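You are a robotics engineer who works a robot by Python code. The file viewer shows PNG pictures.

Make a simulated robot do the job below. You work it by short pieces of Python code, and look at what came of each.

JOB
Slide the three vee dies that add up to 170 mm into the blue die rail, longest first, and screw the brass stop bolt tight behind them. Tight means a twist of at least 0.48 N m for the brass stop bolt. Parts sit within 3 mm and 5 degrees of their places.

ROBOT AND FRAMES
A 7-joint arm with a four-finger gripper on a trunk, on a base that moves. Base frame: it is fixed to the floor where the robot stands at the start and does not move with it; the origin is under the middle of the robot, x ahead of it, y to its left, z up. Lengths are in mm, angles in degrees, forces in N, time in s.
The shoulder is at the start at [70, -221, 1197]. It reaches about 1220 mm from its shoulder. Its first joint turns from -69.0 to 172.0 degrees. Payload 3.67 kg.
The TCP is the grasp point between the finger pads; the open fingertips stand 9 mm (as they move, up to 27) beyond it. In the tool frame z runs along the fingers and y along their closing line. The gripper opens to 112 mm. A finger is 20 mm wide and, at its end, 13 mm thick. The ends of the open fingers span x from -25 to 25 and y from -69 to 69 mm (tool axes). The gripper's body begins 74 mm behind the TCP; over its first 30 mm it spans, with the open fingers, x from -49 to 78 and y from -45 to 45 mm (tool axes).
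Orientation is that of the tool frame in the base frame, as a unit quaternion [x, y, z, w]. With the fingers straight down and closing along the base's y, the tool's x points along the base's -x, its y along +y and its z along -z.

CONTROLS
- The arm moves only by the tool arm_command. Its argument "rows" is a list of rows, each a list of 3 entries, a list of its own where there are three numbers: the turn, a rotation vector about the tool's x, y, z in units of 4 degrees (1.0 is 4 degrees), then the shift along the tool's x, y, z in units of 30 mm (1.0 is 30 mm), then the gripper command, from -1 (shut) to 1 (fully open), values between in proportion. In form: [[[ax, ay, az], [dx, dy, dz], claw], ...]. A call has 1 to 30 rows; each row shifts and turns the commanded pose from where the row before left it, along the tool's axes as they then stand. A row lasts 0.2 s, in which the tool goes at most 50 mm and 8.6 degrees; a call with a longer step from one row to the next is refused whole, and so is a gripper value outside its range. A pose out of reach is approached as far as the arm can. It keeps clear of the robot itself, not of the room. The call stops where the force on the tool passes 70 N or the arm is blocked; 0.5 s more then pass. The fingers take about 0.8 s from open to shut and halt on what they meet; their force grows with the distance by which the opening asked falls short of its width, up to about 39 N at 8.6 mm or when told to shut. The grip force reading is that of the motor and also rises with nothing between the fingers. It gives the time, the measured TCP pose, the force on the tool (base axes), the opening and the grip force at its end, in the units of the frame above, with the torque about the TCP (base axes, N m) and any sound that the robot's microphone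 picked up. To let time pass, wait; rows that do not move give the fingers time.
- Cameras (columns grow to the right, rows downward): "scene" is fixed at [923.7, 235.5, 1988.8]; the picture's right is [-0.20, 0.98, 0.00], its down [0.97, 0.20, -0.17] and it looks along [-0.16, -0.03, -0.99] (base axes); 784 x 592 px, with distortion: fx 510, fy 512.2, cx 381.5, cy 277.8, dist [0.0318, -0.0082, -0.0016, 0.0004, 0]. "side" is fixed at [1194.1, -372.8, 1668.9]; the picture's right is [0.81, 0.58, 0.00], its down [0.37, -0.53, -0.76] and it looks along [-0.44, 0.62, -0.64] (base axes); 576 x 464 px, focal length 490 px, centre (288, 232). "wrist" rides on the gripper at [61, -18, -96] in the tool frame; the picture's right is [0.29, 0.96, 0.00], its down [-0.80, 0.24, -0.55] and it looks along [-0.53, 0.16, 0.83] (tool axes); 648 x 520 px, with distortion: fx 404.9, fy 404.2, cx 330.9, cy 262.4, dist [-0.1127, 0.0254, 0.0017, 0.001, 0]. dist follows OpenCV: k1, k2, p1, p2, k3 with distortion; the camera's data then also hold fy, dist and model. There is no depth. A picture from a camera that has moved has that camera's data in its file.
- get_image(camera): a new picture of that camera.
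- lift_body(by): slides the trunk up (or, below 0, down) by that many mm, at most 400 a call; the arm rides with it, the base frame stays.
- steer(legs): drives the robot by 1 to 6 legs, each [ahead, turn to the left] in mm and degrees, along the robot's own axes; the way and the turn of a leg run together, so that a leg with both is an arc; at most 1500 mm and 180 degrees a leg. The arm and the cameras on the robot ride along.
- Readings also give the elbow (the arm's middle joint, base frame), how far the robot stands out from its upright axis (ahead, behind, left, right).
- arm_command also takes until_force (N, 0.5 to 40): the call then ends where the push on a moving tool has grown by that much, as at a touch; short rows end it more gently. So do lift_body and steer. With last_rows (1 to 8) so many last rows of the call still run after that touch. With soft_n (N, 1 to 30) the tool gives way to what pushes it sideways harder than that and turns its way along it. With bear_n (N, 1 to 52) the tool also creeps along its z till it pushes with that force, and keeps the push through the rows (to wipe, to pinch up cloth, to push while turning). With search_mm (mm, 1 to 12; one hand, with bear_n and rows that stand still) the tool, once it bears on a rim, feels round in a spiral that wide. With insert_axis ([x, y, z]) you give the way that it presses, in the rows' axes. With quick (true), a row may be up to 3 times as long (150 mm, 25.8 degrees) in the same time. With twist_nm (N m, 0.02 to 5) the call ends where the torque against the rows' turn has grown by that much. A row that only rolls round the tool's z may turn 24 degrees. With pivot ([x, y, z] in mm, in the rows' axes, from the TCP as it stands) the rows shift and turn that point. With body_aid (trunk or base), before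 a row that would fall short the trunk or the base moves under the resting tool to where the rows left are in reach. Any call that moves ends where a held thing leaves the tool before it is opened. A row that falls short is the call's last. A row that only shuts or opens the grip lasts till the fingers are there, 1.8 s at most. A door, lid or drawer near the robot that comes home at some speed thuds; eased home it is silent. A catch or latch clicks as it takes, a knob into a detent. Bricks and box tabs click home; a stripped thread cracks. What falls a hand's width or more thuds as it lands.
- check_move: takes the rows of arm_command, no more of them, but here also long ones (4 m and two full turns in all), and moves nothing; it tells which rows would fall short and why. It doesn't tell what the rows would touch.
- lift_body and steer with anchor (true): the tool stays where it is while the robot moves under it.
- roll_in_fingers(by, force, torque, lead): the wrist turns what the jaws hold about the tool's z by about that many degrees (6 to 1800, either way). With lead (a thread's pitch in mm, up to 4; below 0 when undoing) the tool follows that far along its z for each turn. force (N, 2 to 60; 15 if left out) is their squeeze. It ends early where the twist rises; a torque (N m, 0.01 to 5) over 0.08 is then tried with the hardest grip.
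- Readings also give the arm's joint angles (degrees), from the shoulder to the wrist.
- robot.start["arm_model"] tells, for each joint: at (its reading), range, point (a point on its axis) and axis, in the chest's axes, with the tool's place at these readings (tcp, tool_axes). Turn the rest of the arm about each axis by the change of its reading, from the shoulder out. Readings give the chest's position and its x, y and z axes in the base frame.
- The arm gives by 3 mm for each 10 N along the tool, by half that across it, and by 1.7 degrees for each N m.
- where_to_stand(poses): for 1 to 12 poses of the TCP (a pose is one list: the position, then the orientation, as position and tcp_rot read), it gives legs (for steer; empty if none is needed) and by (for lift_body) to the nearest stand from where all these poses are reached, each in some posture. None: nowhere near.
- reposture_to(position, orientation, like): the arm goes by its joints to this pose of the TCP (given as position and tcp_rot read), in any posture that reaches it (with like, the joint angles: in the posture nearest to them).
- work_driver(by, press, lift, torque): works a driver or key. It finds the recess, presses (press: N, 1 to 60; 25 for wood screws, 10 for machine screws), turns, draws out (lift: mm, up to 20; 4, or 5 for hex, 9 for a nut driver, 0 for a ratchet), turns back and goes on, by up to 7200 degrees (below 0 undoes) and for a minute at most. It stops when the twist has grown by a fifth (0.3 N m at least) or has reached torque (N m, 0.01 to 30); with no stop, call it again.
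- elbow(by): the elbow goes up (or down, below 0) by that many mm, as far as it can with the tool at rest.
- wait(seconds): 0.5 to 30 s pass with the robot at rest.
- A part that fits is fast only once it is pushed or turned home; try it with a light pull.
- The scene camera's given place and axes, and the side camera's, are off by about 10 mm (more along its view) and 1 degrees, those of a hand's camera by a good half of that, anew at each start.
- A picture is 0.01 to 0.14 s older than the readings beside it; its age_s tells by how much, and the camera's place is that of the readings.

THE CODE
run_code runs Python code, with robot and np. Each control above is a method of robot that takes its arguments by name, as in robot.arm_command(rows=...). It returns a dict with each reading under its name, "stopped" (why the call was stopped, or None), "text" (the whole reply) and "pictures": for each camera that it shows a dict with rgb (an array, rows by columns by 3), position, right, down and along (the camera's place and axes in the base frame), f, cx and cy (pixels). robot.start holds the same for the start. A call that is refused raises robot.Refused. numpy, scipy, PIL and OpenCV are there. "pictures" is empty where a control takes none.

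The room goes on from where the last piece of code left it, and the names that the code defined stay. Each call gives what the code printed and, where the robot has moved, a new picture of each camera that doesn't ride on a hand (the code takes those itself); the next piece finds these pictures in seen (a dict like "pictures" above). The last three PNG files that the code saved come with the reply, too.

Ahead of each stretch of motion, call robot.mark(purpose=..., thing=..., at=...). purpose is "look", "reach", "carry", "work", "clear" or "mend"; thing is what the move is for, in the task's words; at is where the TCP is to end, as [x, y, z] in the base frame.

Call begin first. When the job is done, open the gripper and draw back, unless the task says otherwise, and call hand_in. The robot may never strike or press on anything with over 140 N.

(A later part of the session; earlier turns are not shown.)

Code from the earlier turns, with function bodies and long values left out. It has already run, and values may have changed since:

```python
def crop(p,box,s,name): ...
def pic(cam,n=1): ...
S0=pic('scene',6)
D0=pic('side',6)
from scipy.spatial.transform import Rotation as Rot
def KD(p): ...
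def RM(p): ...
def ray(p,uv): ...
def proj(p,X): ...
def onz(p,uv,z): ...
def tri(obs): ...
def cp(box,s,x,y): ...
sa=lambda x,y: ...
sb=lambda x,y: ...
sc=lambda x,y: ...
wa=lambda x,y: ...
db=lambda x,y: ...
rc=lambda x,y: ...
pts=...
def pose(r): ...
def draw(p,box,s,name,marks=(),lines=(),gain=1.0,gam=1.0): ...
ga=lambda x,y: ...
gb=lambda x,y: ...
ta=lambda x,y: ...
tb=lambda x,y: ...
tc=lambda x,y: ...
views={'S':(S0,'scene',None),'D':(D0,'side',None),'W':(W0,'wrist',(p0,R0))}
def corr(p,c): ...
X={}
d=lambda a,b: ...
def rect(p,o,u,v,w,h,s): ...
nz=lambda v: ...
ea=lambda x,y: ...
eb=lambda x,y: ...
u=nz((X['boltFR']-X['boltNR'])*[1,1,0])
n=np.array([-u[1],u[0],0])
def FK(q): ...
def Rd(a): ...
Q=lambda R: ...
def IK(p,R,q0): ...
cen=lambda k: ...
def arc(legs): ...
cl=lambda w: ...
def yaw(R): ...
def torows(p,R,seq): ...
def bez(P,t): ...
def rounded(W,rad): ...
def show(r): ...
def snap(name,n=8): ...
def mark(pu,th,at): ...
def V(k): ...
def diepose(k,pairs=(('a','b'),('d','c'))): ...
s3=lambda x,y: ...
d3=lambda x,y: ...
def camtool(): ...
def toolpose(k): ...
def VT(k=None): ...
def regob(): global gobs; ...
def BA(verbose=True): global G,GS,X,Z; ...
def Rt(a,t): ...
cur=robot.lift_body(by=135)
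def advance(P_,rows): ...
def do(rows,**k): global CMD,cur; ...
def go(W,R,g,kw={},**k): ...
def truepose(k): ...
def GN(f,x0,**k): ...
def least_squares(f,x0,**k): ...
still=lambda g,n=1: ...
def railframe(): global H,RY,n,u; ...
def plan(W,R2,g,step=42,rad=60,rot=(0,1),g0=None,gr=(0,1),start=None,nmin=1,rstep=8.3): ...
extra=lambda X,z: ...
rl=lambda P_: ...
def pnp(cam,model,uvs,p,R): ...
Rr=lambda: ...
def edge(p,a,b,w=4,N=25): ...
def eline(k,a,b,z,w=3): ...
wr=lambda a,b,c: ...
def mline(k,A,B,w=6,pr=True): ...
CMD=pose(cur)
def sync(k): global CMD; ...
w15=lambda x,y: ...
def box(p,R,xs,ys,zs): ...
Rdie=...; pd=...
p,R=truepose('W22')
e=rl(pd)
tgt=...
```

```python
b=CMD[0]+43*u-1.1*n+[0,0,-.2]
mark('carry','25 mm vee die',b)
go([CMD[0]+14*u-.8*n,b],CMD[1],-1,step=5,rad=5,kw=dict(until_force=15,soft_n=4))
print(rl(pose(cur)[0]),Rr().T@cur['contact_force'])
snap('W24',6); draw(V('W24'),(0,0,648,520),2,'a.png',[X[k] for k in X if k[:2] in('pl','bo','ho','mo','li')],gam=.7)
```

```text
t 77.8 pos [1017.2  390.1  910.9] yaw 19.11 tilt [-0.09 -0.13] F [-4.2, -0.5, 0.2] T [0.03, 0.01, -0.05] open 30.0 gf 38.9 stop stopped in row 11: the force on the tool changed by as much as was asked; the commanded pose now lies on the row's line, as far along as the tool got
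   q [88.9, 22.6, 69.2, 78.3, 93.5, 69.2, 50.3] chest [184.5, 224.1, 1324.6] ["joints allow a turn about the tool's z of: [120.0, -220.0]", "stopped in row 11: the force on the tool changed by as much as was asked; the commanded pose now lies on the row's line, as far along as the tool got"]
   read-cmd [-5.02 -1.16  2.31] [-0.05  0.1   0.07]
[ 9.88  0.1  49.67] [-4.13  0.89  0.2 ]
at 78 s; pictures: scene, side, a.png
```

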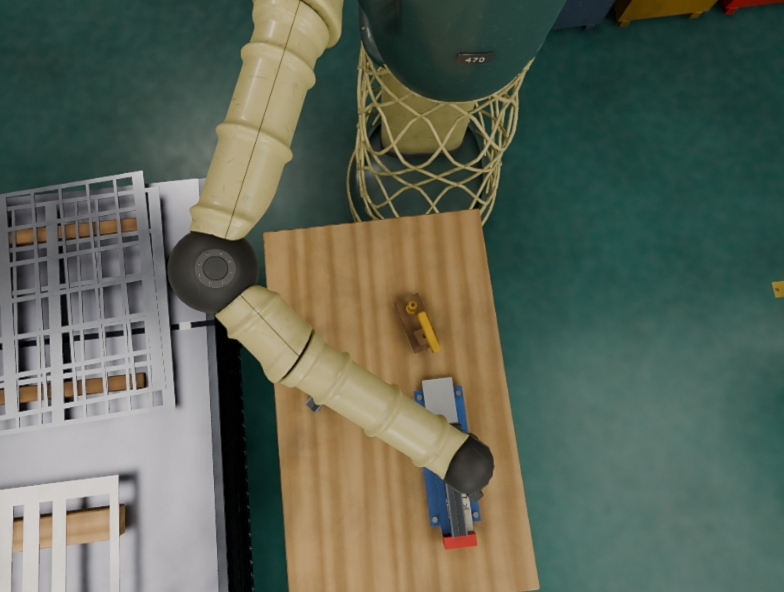

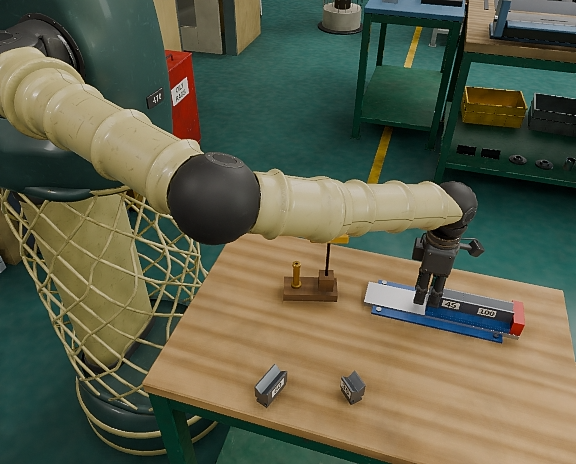

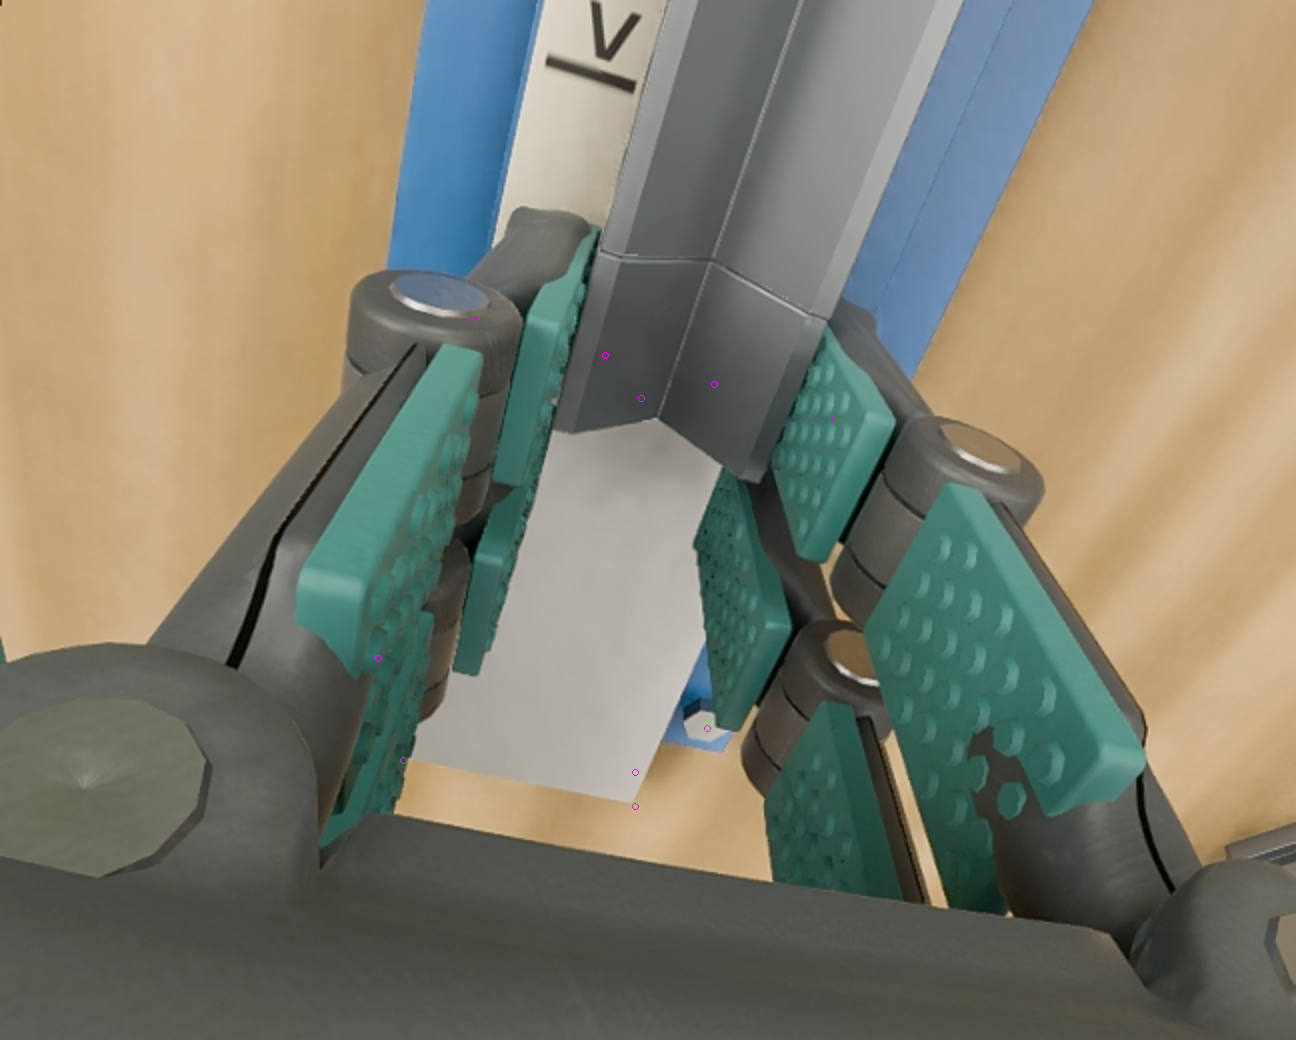

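```python
pts['plate NR']['W24']=wa(635,803)
vt=VT()
def mirror(a,b):
    o1,v1=ray(vt,wa(*a)); o2,v2=ray(vt,wa(*b)); M_=np.array([1,-1,1]); A=np.zeros((3,3));B=np.zeros(3)
    for o,v in((o1,v1),(o2*M_,v2*M_)): M=np.eye(3)-np.outer(v,v);A+=M;B+=M@o
    return np.linalg.solve(A,B)
print(vt['position'],mirror((440,293),(980,447)),mirror((223,251),(1143,508)),mirror((341,271),(1058,473)))
o,v=ray(vt,wa(83,790)); 
for xx in (24,26,28,30): print(o+v*(xx-o[0])/v[0])
Dn=pic('side',6); Sn=pic('scene',6)
crop(D0,(280,222,360,302),13,'a.png'); crop(S0,(395,290,450,360),14,'b.png')
draw(V('W19'),(280,320,380,440),8,'c.png',gam=.7)
```

```text
[ 53.31 -15.41 -95.01] [ 25.82 -28.46 -20.36] [ 25.94 -47.43 -24.05] [ 26.03 -37.45 -21.75]
[ 24.   -29.37 -76.41]
[ 26.   -28.42 -77.68]
[ 28.   -27.47 -78.95]
[ 30.   -26.52 -80.22]
at 78 s; pictures: a.png, b.png, c.png
```

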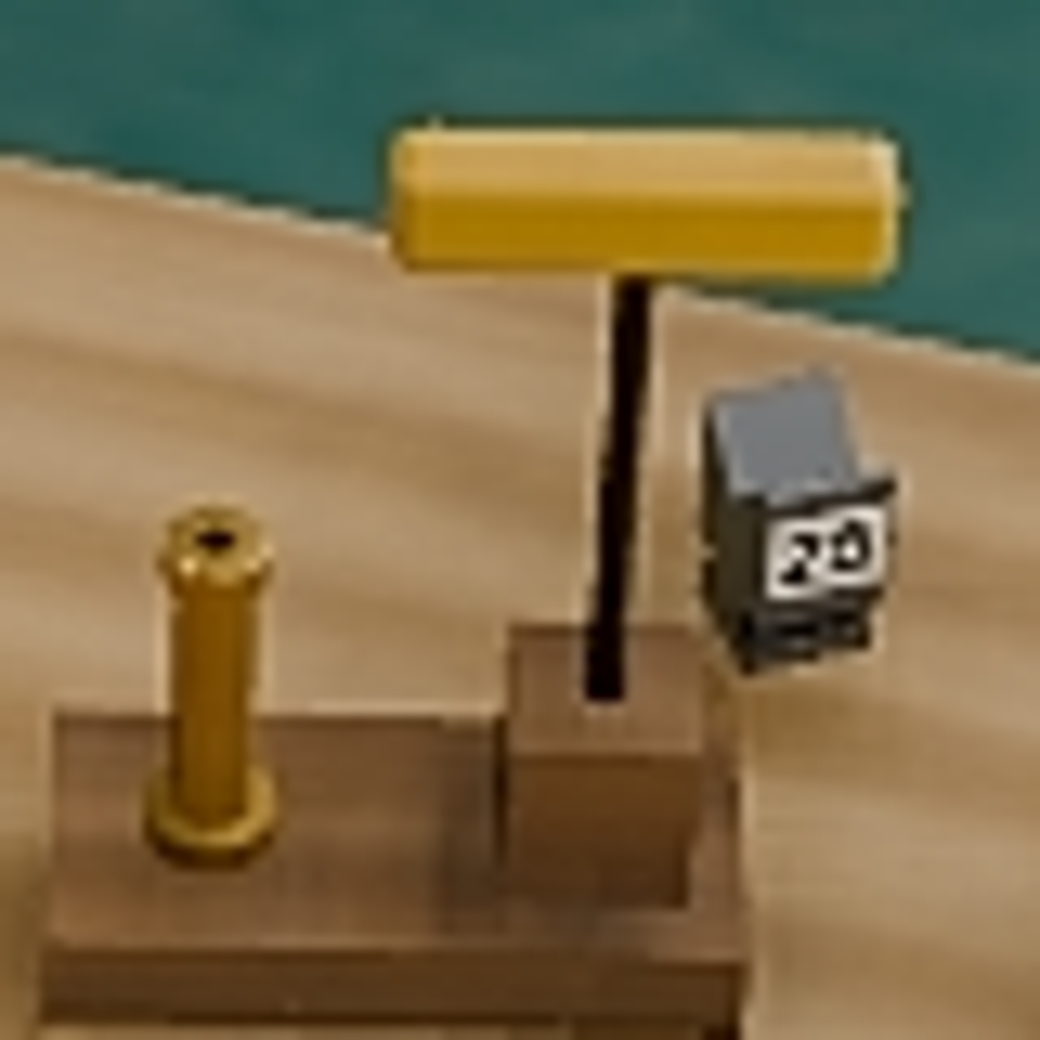

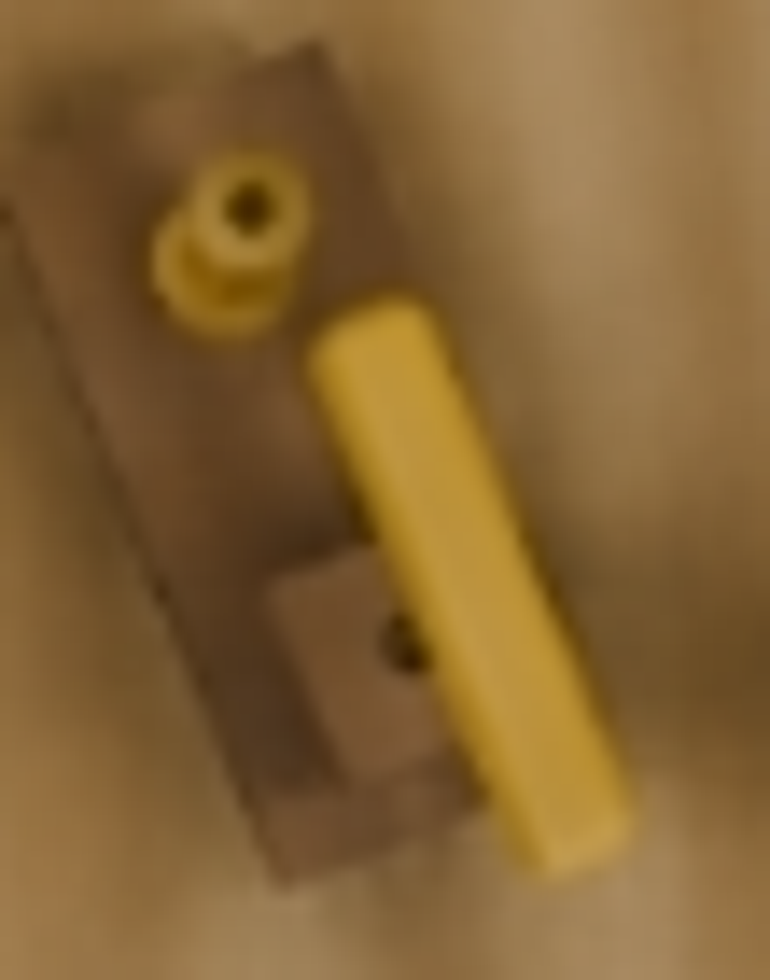

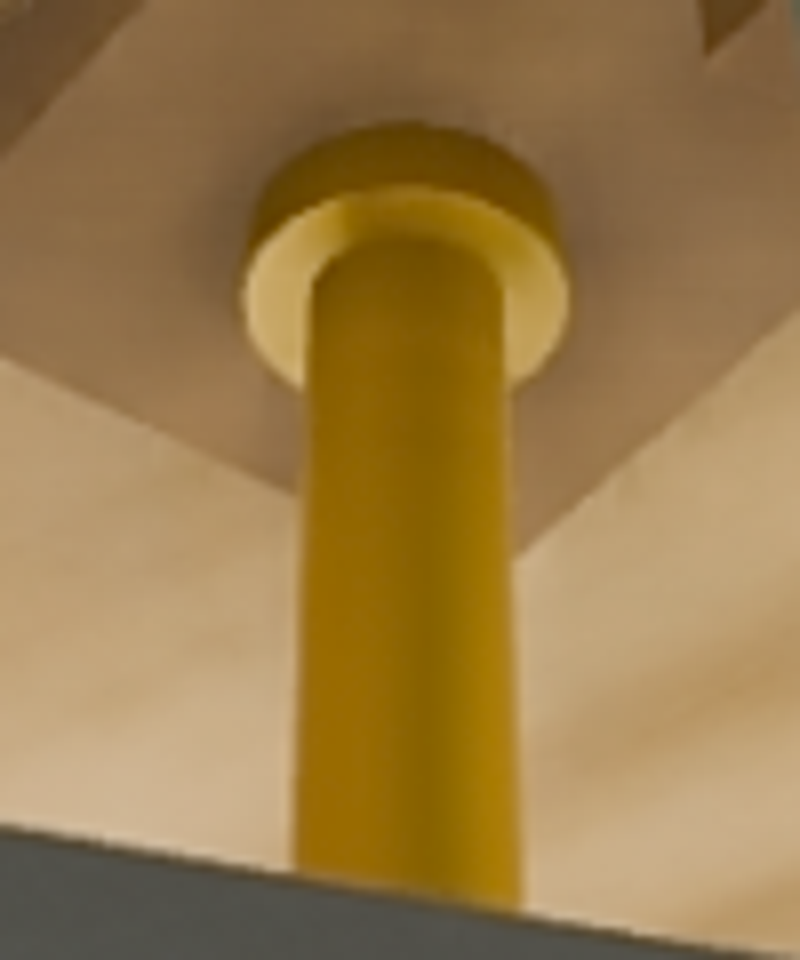

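```python
k13=lambda x,y:cp((280,222),13,x,y); k14=lambda x,y:cp((395,290),14,x,y); k8=lambda x,y:cp((280,320),8,x,y)
pts['stopbolt']=dict(S=k14(249,208),D=k13(214,545))
pts['flange']=dict(W19=k8(406,298),D=k13(211,800),S=k14(226,266))
extra1=extra
extra=lambda X,z:extra1(X,z)+list((X['flange']-X['stopbolt'])[:2]/.4)
mark('clear','25 mm vee die',CMD[0])
do(still(cl(46)))
BA(); sync('W24'); print(X['flange'],X['stopbolt'])
B0=X['flange'].copy(); tgt=np.r_[B0[:2],1045]
mark('reach','brass stop bolt',tgt)
go([CMD[0]+[0,0,70],[925,350,1075],[800,286,1078],tgt],Rd(33.4),cl(46),rad=[35,70,40],rot=(.15,.7))
snap('W25'); draw(V('W25'),(0,0,648,520),2,'a.png',[X[k] for k in X if k[:2] in('fl','bl','ke','st','ta')],gam=.7)
```

```text
t 78.8 pos [1016.2  389.7  910.6] yaw 19.11 tilt [-0.09 -0.13] F [-0.2, -0.1, -0.2] T [0.0, 0.01, 0.0] open 46.1 gf 0.1 stop None
   q [88.9, 22.5, 69.2, 78.3, 93.5, 69.2, 50.2] chest [185.0, 224.5, 1324.6] ['mean force: [-0.38, -0.54, -0.56]', "joints allow a turn about the tool's z of: [120.0, -220.0]"]
   read-cmd [-1.  -0.4 -0.3] [-0.05  0.1   0.07]
rms 0.6017617445760852 [(('45c', 'D'), 2.8), (('grip', 'W2', 1, -1), 2.8), (('35c', 'S'), 2.6), (('45d', 'D'), 2.5), (('60b', 'S'), -2.4), (('extra', 3), -2.4)]
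{'scene': array([ -0.31, -10.73,  14.3 ,   0.9 ,  -0.18,  -0.65]), 'side': array([-1.53, -1.48,  2.52,  0.13,  0.07, -0.44]), 'wrist': array([0.14, 5.65, 5.52, 0.45, 0.38, 0.14])} [25.02  5.12] {'o112': array([56.34,  8.83]), 'o67': array([34.07, 23.65]), 'o50': array([25.32, 25.76])} {'table': 846.7, 'plate': 861.2, 'bolts': 859.6, 'red': 896.4, 'block': 868.5, 'die': 894.6, 'ly': 878.8, 'top': 849.4, 'lf': 875.5, 'lip': 874.7}
sd wrist [0.26 0.39 0.5  0.1  0.1  0.06] z [0.93 0.56 0.61 0.85 0.67 0.56 0.59 0.58 0.64 0.58] hole [0.35 0.35 0.57]
sync [1016.21  389.78  910.1 ] [ 0.01  0.15 -0.99] 19.07340849616488
[762.11 263.63 875.61] [762.07 263.55 936.32]
t 81.6 pos [ 764.   260.6 1045.7] yaw 33.10 tilt [ 0.14 -0.08] F [0.5, -0.8, 0.4] T [0.01, 0.04, 0.02] open 46.1 gf 0.0 stop None
   q [101.6, 43.4, 68.3, 126.2, 88.8, 74.0, 62.3] chest [184.6, 222.9, 1332.9] ["joints allow a turn about the tool's z of: [110.0, -230.0]"]
   read-cmd [ 1.89 -3.03  0.7 ] [-0.08 -0.14 -0.3 ]
at 82 s; pictures: scene, side, a.png
```

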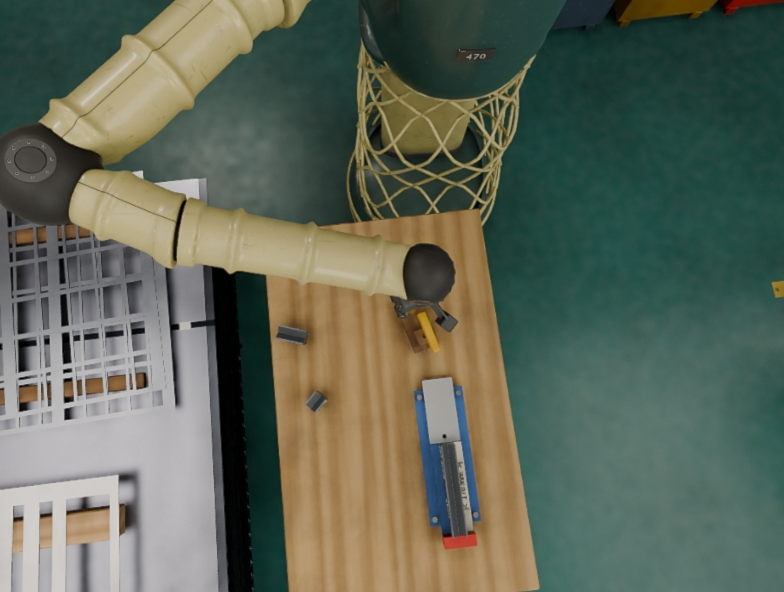

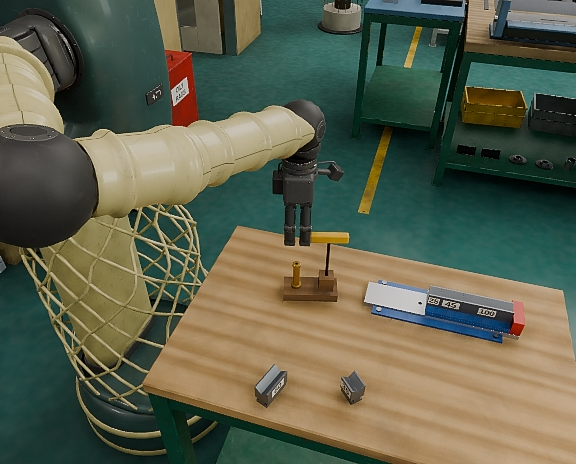

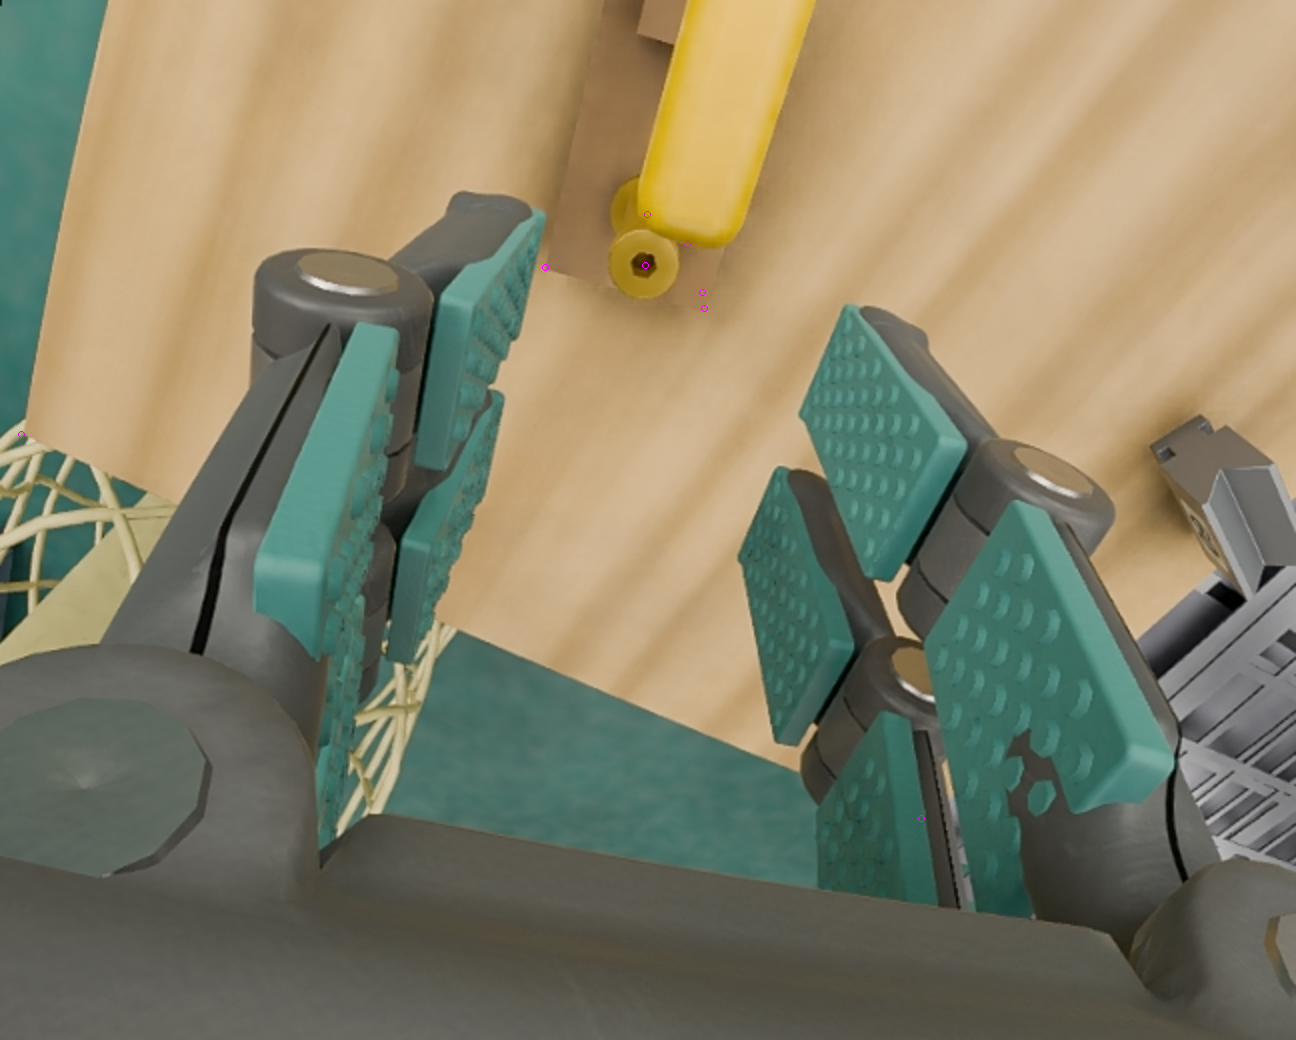

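```python
for k,uv in {'stopbolt':(644,264),'blockNL':(545,268),'tabNL':(23,436)}.items(): pts[k]['W25']=wa(*uv)
BA(); sync('W25'); print(X['flange'],X['stopbolt'],X['keyA'],X['keyB'])
views['D25']=(pic('side',6),'side',None)
p,R=truepose('W25')
for z in (1014,1022):
    print(z,[R.T@(onz(V('W25'),wa(*q),z)-p) for q in ((686,0),(638,200),(814,0),(745,225),(685,243))])
print('head dia',np.linalg.norm(onz(V('W25'),wa(609,264),937)-onz(V('W25'),wa(679,264),937)))
kc2=np.r_[817,300,1014]
L=box(p,R,(-49,78),(0,0),(-74,-104))+box(p,R,(-25,25),(38,38),(-74,-104))+box(kc2,Rd(33.4),(-40,40),(-7.5,7.5),(-8,8))
draw(V('D25'),(260,145,365,300),7,'a.png',[p+R@vt['position'],X['stopbolt'],X['flange']],lines=L,gam=.6)
```

```text
rms 0.5978672924353341 [(('45c', 'D'), 2.8), (('grip', 'W2', 1, -1), 2.8), (('35c', 'S'), 2.6), (('45d', 'D'), 2.5), (('60b', 'S'), -2.4), (('extra', 3), -2.4)]
{'scene': array([ -0.02, -10.57,  14.29,   0.91,  -0.19,  -0.65]), 'side': array([-1.34, -1.53,  2.47,  0.12,  0.06, -0.44]), 'wrist': array([0.26, 5.72, 5.53, 0.47, 0.35, 0.14])} [25.03  5.12] {'o112': array([56.35,  8.82]), 'o67': array([34.08, 23.65]), 'o50': array([25.33, 25.76])} {'table': 846.7, 'plate': 861.2, 'bolts': 859.6, 'red': 896.4, 'block': 868.5, 'die': 894.6, 'ly': 878.8, 'top': 849.3, 'lf': 875.5, 'lip': 874.7}
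sd wrist [0.24 0.38 0.5  0.1  0.09 0.06] z [0.88 0.56 0.61 0.85 0.67 0.56 0.59 0.58 0.64 0.57] hole [0.35 0.35 0.57]
sync [ 763.83  261.26 1046.03] [-0.33  1.32  0.66] 33.071731890352616
[762.1  263.74 875.63] [762.06 263.75 935.86] [ 784.54  279.1  1022.58] [ 850.89  322.74 1024.32]
1014 [array([ 57.11, -12.31,  32.41]), array([ 29.18, -11.07,  32.38]), array([62.39,  4.43, 32.44]), array([30.33,  5.69, 32.41]), array([25.  , -2.29, 32.39])]
1022 [array([ 56.87, -12.5 ,  24.41]), array([ 30.69, -11.33,  24.38]), array([61.83,  3.2 , 24.44]), array([31.77,  4.37, 24.41]), array([26.78, -3.11, 24.39])]
head dia 17.611646931822055
at 82 s; pictures: a.png
```

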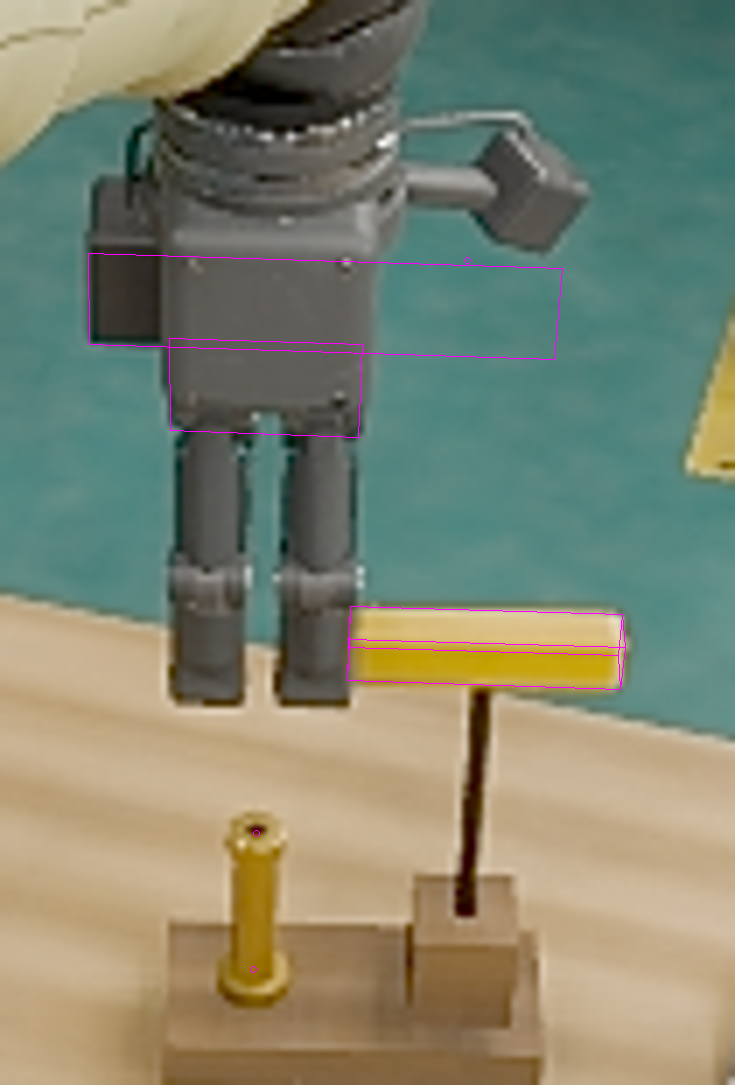

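```python
B0=X['stopbolt'].copy(); tgt=np.r_[B0[:2],951.2]
mark('reach','brass stop bolt',tgt)
rows=plan([tgt+[0,0,65],tgt],Rd(33.4),cl(38),g0=cl(46),gr=(.3,.31),step=14,rad=15,rot=(0,.4),start=CMD)
do(rows,until_force=4)
snap('W26'); draw(V('W26'),(0,0,648,520),2,'a.png',[X[k] for k in X if k[:2] in('fl','bl','st')],gam=.7)
crop(pic('side',3),(260,185,365,310),7,'b.png')
```

```text
t 86.0 pos [761.  264.4 948.7] yaw 33.72 tilt [-0.22 -0.07] F [0.1, -0.2, 0.0] T [0.01, -0.02, -0.03] open 38.3 gf 0.1 stop None
   q [94.9, 41.0, 63.6, 123.5, 80.1, 68.7, 63.9] chest [184.2, 223.6, 1331.4] ["joints allow a turn about the tool's z of: [110.0, -230.0]"]
   read-cmd [-1.06  0.65 -2.5 ] [-0.07  0.22  0.32]
at 86 s; pictures: scene, side, a.png, b.png
```

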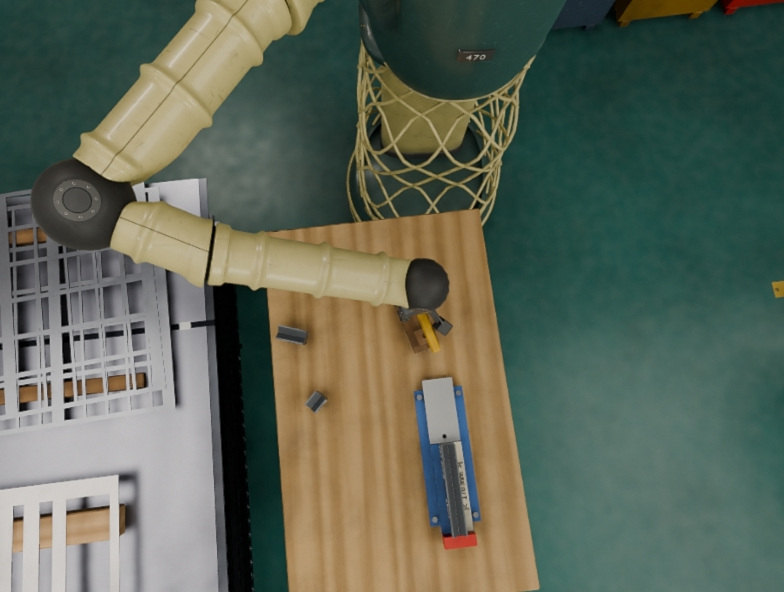

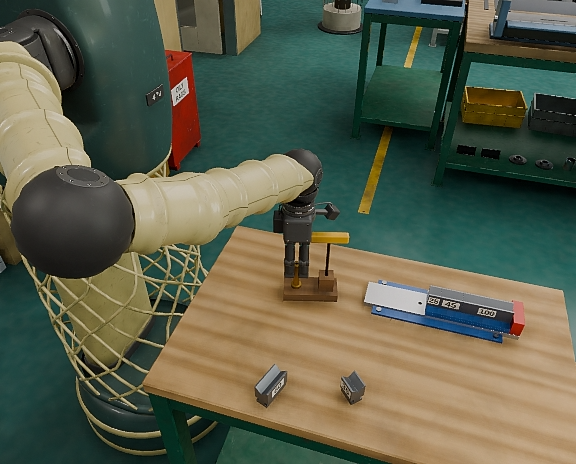

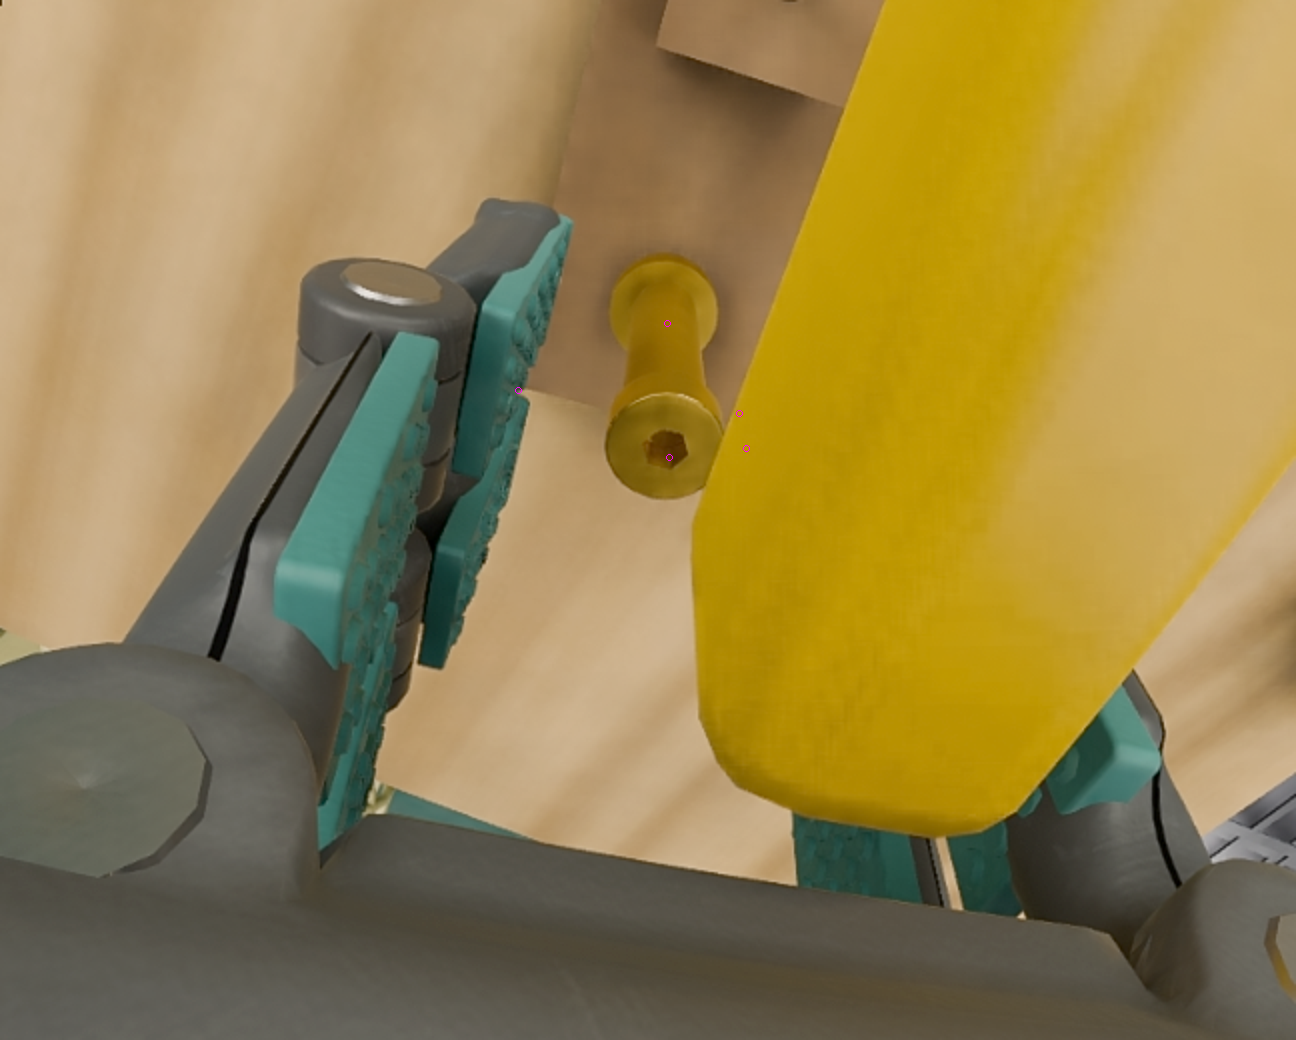

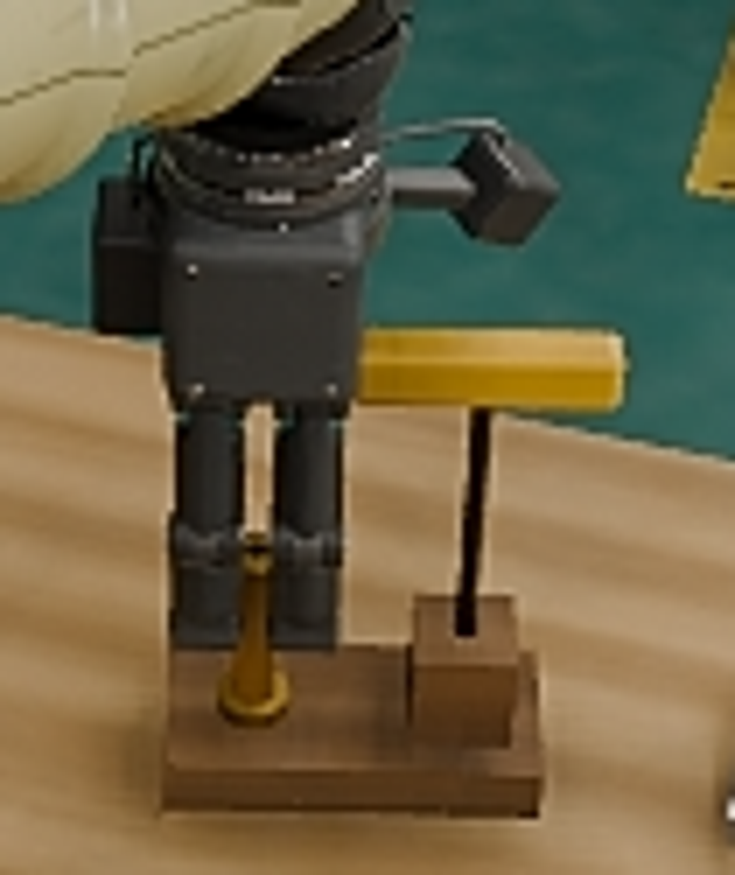

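```python
for k,uv in {'stopbolt':(664.5,447),'flange':(664,314)}.items(): pts[k]['W26']=wa(*uv)
BA(); sync('W26'); p,R=truepose('W26'); e=R.T@(X['stopbolt']-p); print(e,R.T@(X['flange']-p),X['stopbolt'],X['flange'])
draw(V('W26'),(270,110,400,260),7,'a.png',gam=.7)
```

```text
rms 0.5981691198875491 [(('45c', 'D'), 2.8), (('grip', 'W2', 1, -1), 2.8), (('35c', 'S'), 2.6), (('45d', 'D'), 2.5), (('60b', 'S'), -2.4), (('extra', 3), -2.4)]
{'scene': array([ -0.03, -10.49,  14.31,   0.91,  -0.19,  -0.64]), 'side': array([-1.43, -1.47,  2.54,  0.13,  0.06, -0.44]), 'wrist': array([0.33, 5.81, 5.56, 0.48, 0.34, 0.14])} [25.03  5.12] {'o112': array([56.35,  8.85]), 'o67': array([34.08, 23.68]), 'o50': array([25.33, 25.79])} {'table': 846.8, 'plate': 861.2, 'bolts': 859.6, 'red': 896.5, 'block': 868.5, 'die': 894.6, 'ly': 878.8, 'top': 849.4, 'lf': 875.5, 'lip': 874.7}
sd wrist [0.24 0.38 0.5  0.1  0.09 0.06] z [0.87 0.56 0.61 0.84 0.67 0.56 0.59 0.58 0.64 0.57] hole [0.35 0.35 0.56]
sync [761.06 264.94 948.42] [ 0.11  1.08 -0.57] 33.73364654797539
[-0.06  1.87 12.22] [ 0.33  2.09 72.54] [762.04 263.88 935.91] [762.19 263.9  875.59]
at 86 s; pictures: a.png
```

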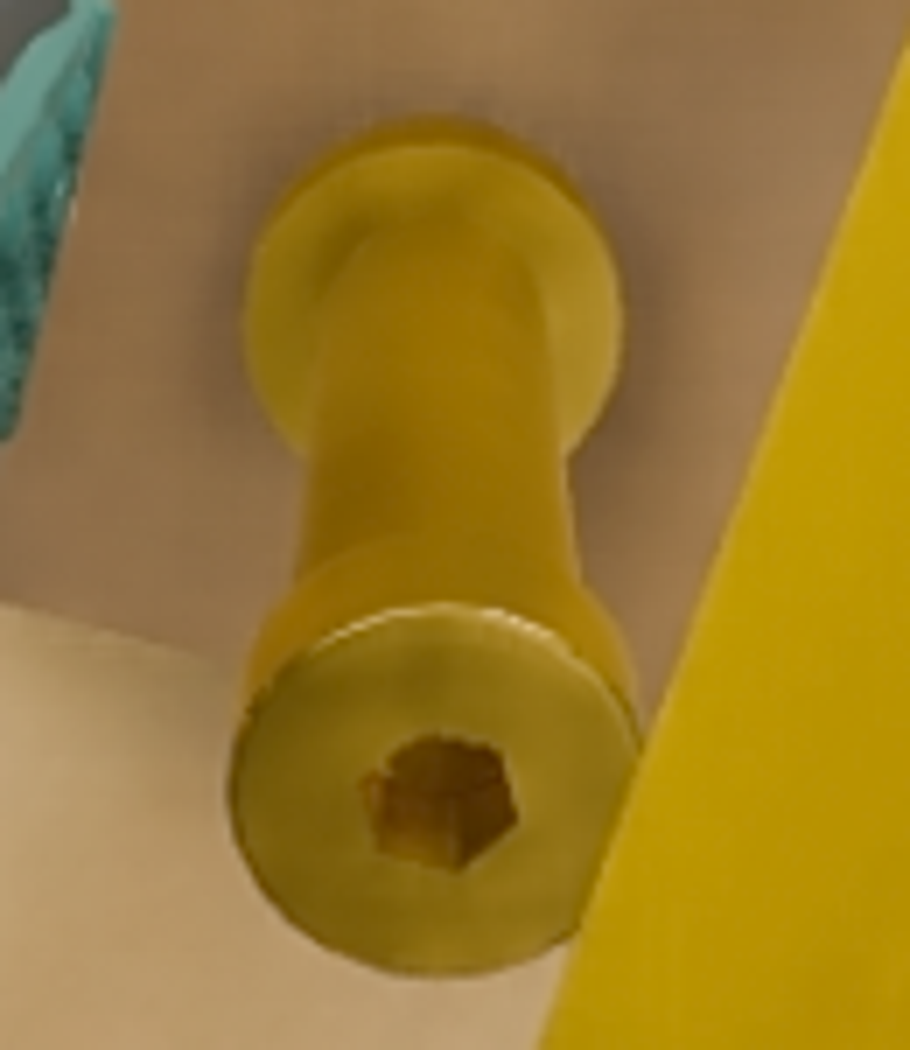

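```python
mark('reach','brass stop bolt',CMD[0]+CMD[1]@[0,1.8,-.8])
do([[[0,0,0],[0,1.8/30,-.8/30],cl(32)],[[0,0,0],[0,0,0],cl(24)]]+still(-1))
snap('W27'); draw(V('W27'),(0,0,648,520),2,'a.png',[X[k] for k in X if k[:2] in('fl','bl','st')],gam=.7)
crop(pic('side',3),(260,185,365,310),7,'b.png')
```

```text
t 87.0 pos [761.6 263.8 949.2] yaw 33.61 tilt [-0.11 -0.03] F [-0.5, 0.1, 1.1] T [-0.04, -0.01, -0.01] open 13.4 gf 39.2 stop None
   q [95.0, 41.2, 63.6, 123.4, 80.2, 68.7, 63.6] chest [184.2, 223.5, 1331.4] ['mean force: [0.08, -0.27, 0.05]', "joints allow a turn about the tool's z of: [110.0, -230.0]"]
   read-cmd [-0.46  0.36 -0.01] [ 0.01 -0.14 -0.13]
at 87 s; pictures: scene, side, a.png, b.png
```

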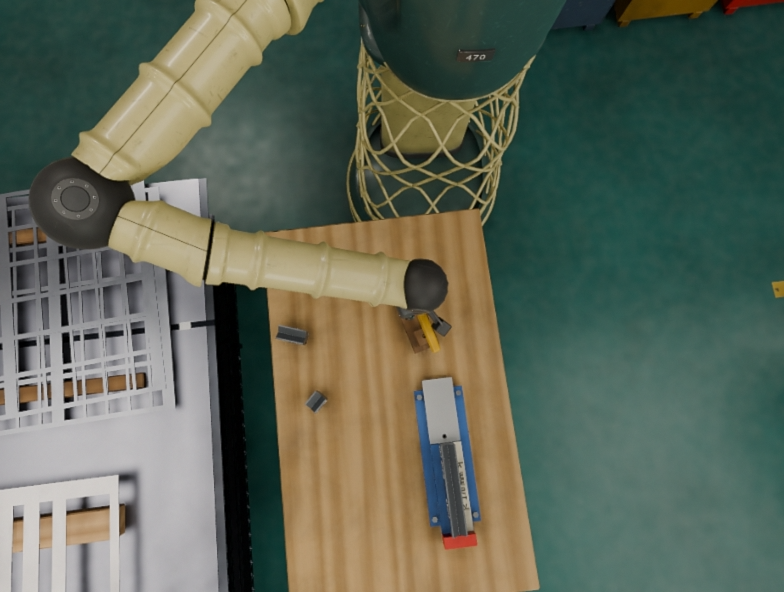

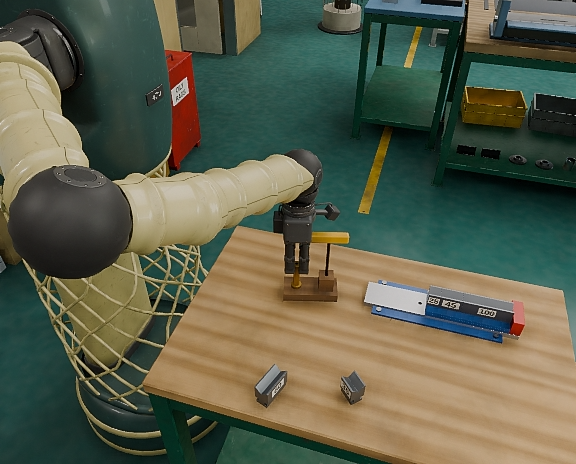

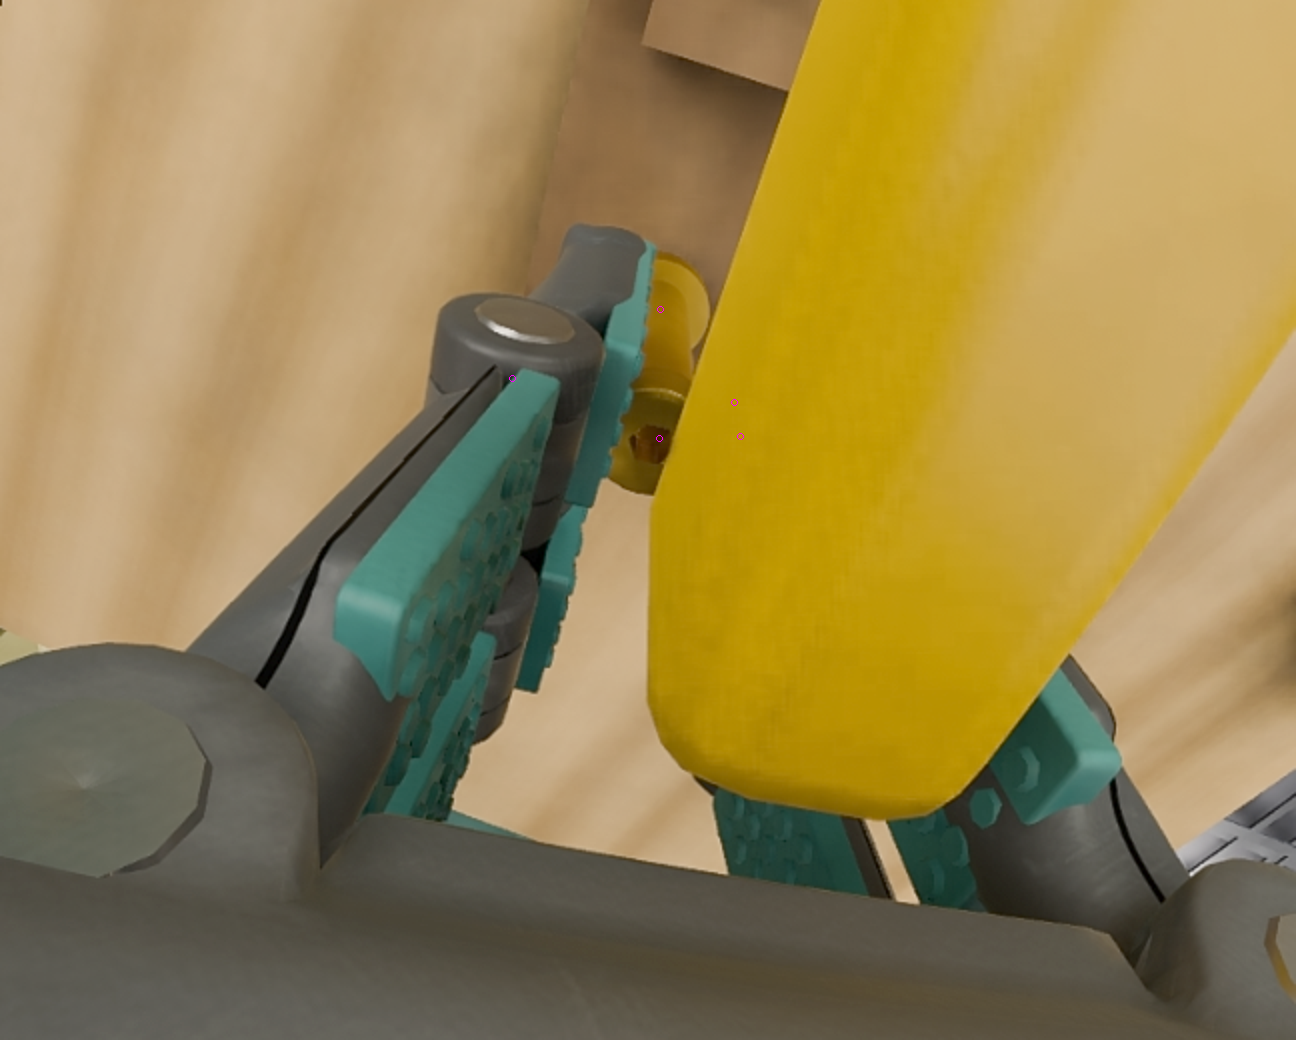

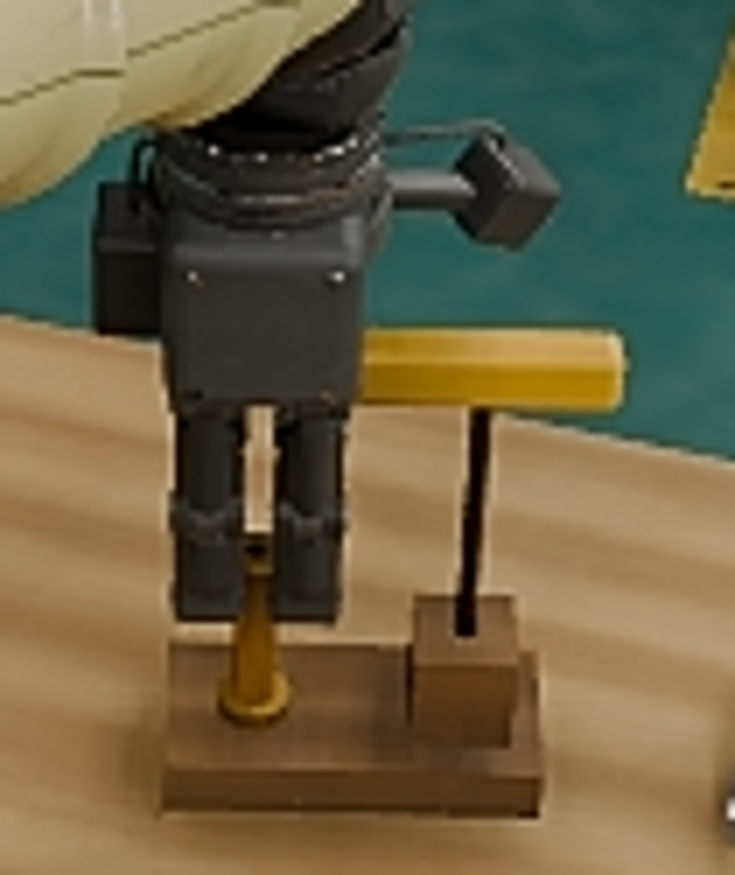

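```python
tgt=CMD[0]+[0,0,25]
mark('carry','brass stop bolt',tgt)
go([tgt],CMD[1],-1,step=8,kw=dict(until_force=8))
snap('W28'); draw(V('W28'),(230,80,450,300),4,'a.png',gam=.7)
views['D28']=(pic('side',5),'side',None); crop(views['D28'][0],(270,235,330,305),13,'b.png')
```

```text
t 88.7 pos [762.  263.8 974.5] yaw 33.72 tilt [-0.22 -0.07] F [-0.2, 0.9, -1.3] T [0.01, -0.01, -0.04] open 13.4 gf 39.2 stop None
   q [96.3, 41.8, 65.1, 124.3, 82.3, 70.4, 63.1] chest [183.9, 223.5, 1332.2] ["joints allow a turn about the tool's z of: [110.0, -230.0]"]
   read-cmd [-0.06  0.36  0.29] [-0.02 -0.03 -0.02]
at 89 s; pictures: scene, side, a.png, b.png
```

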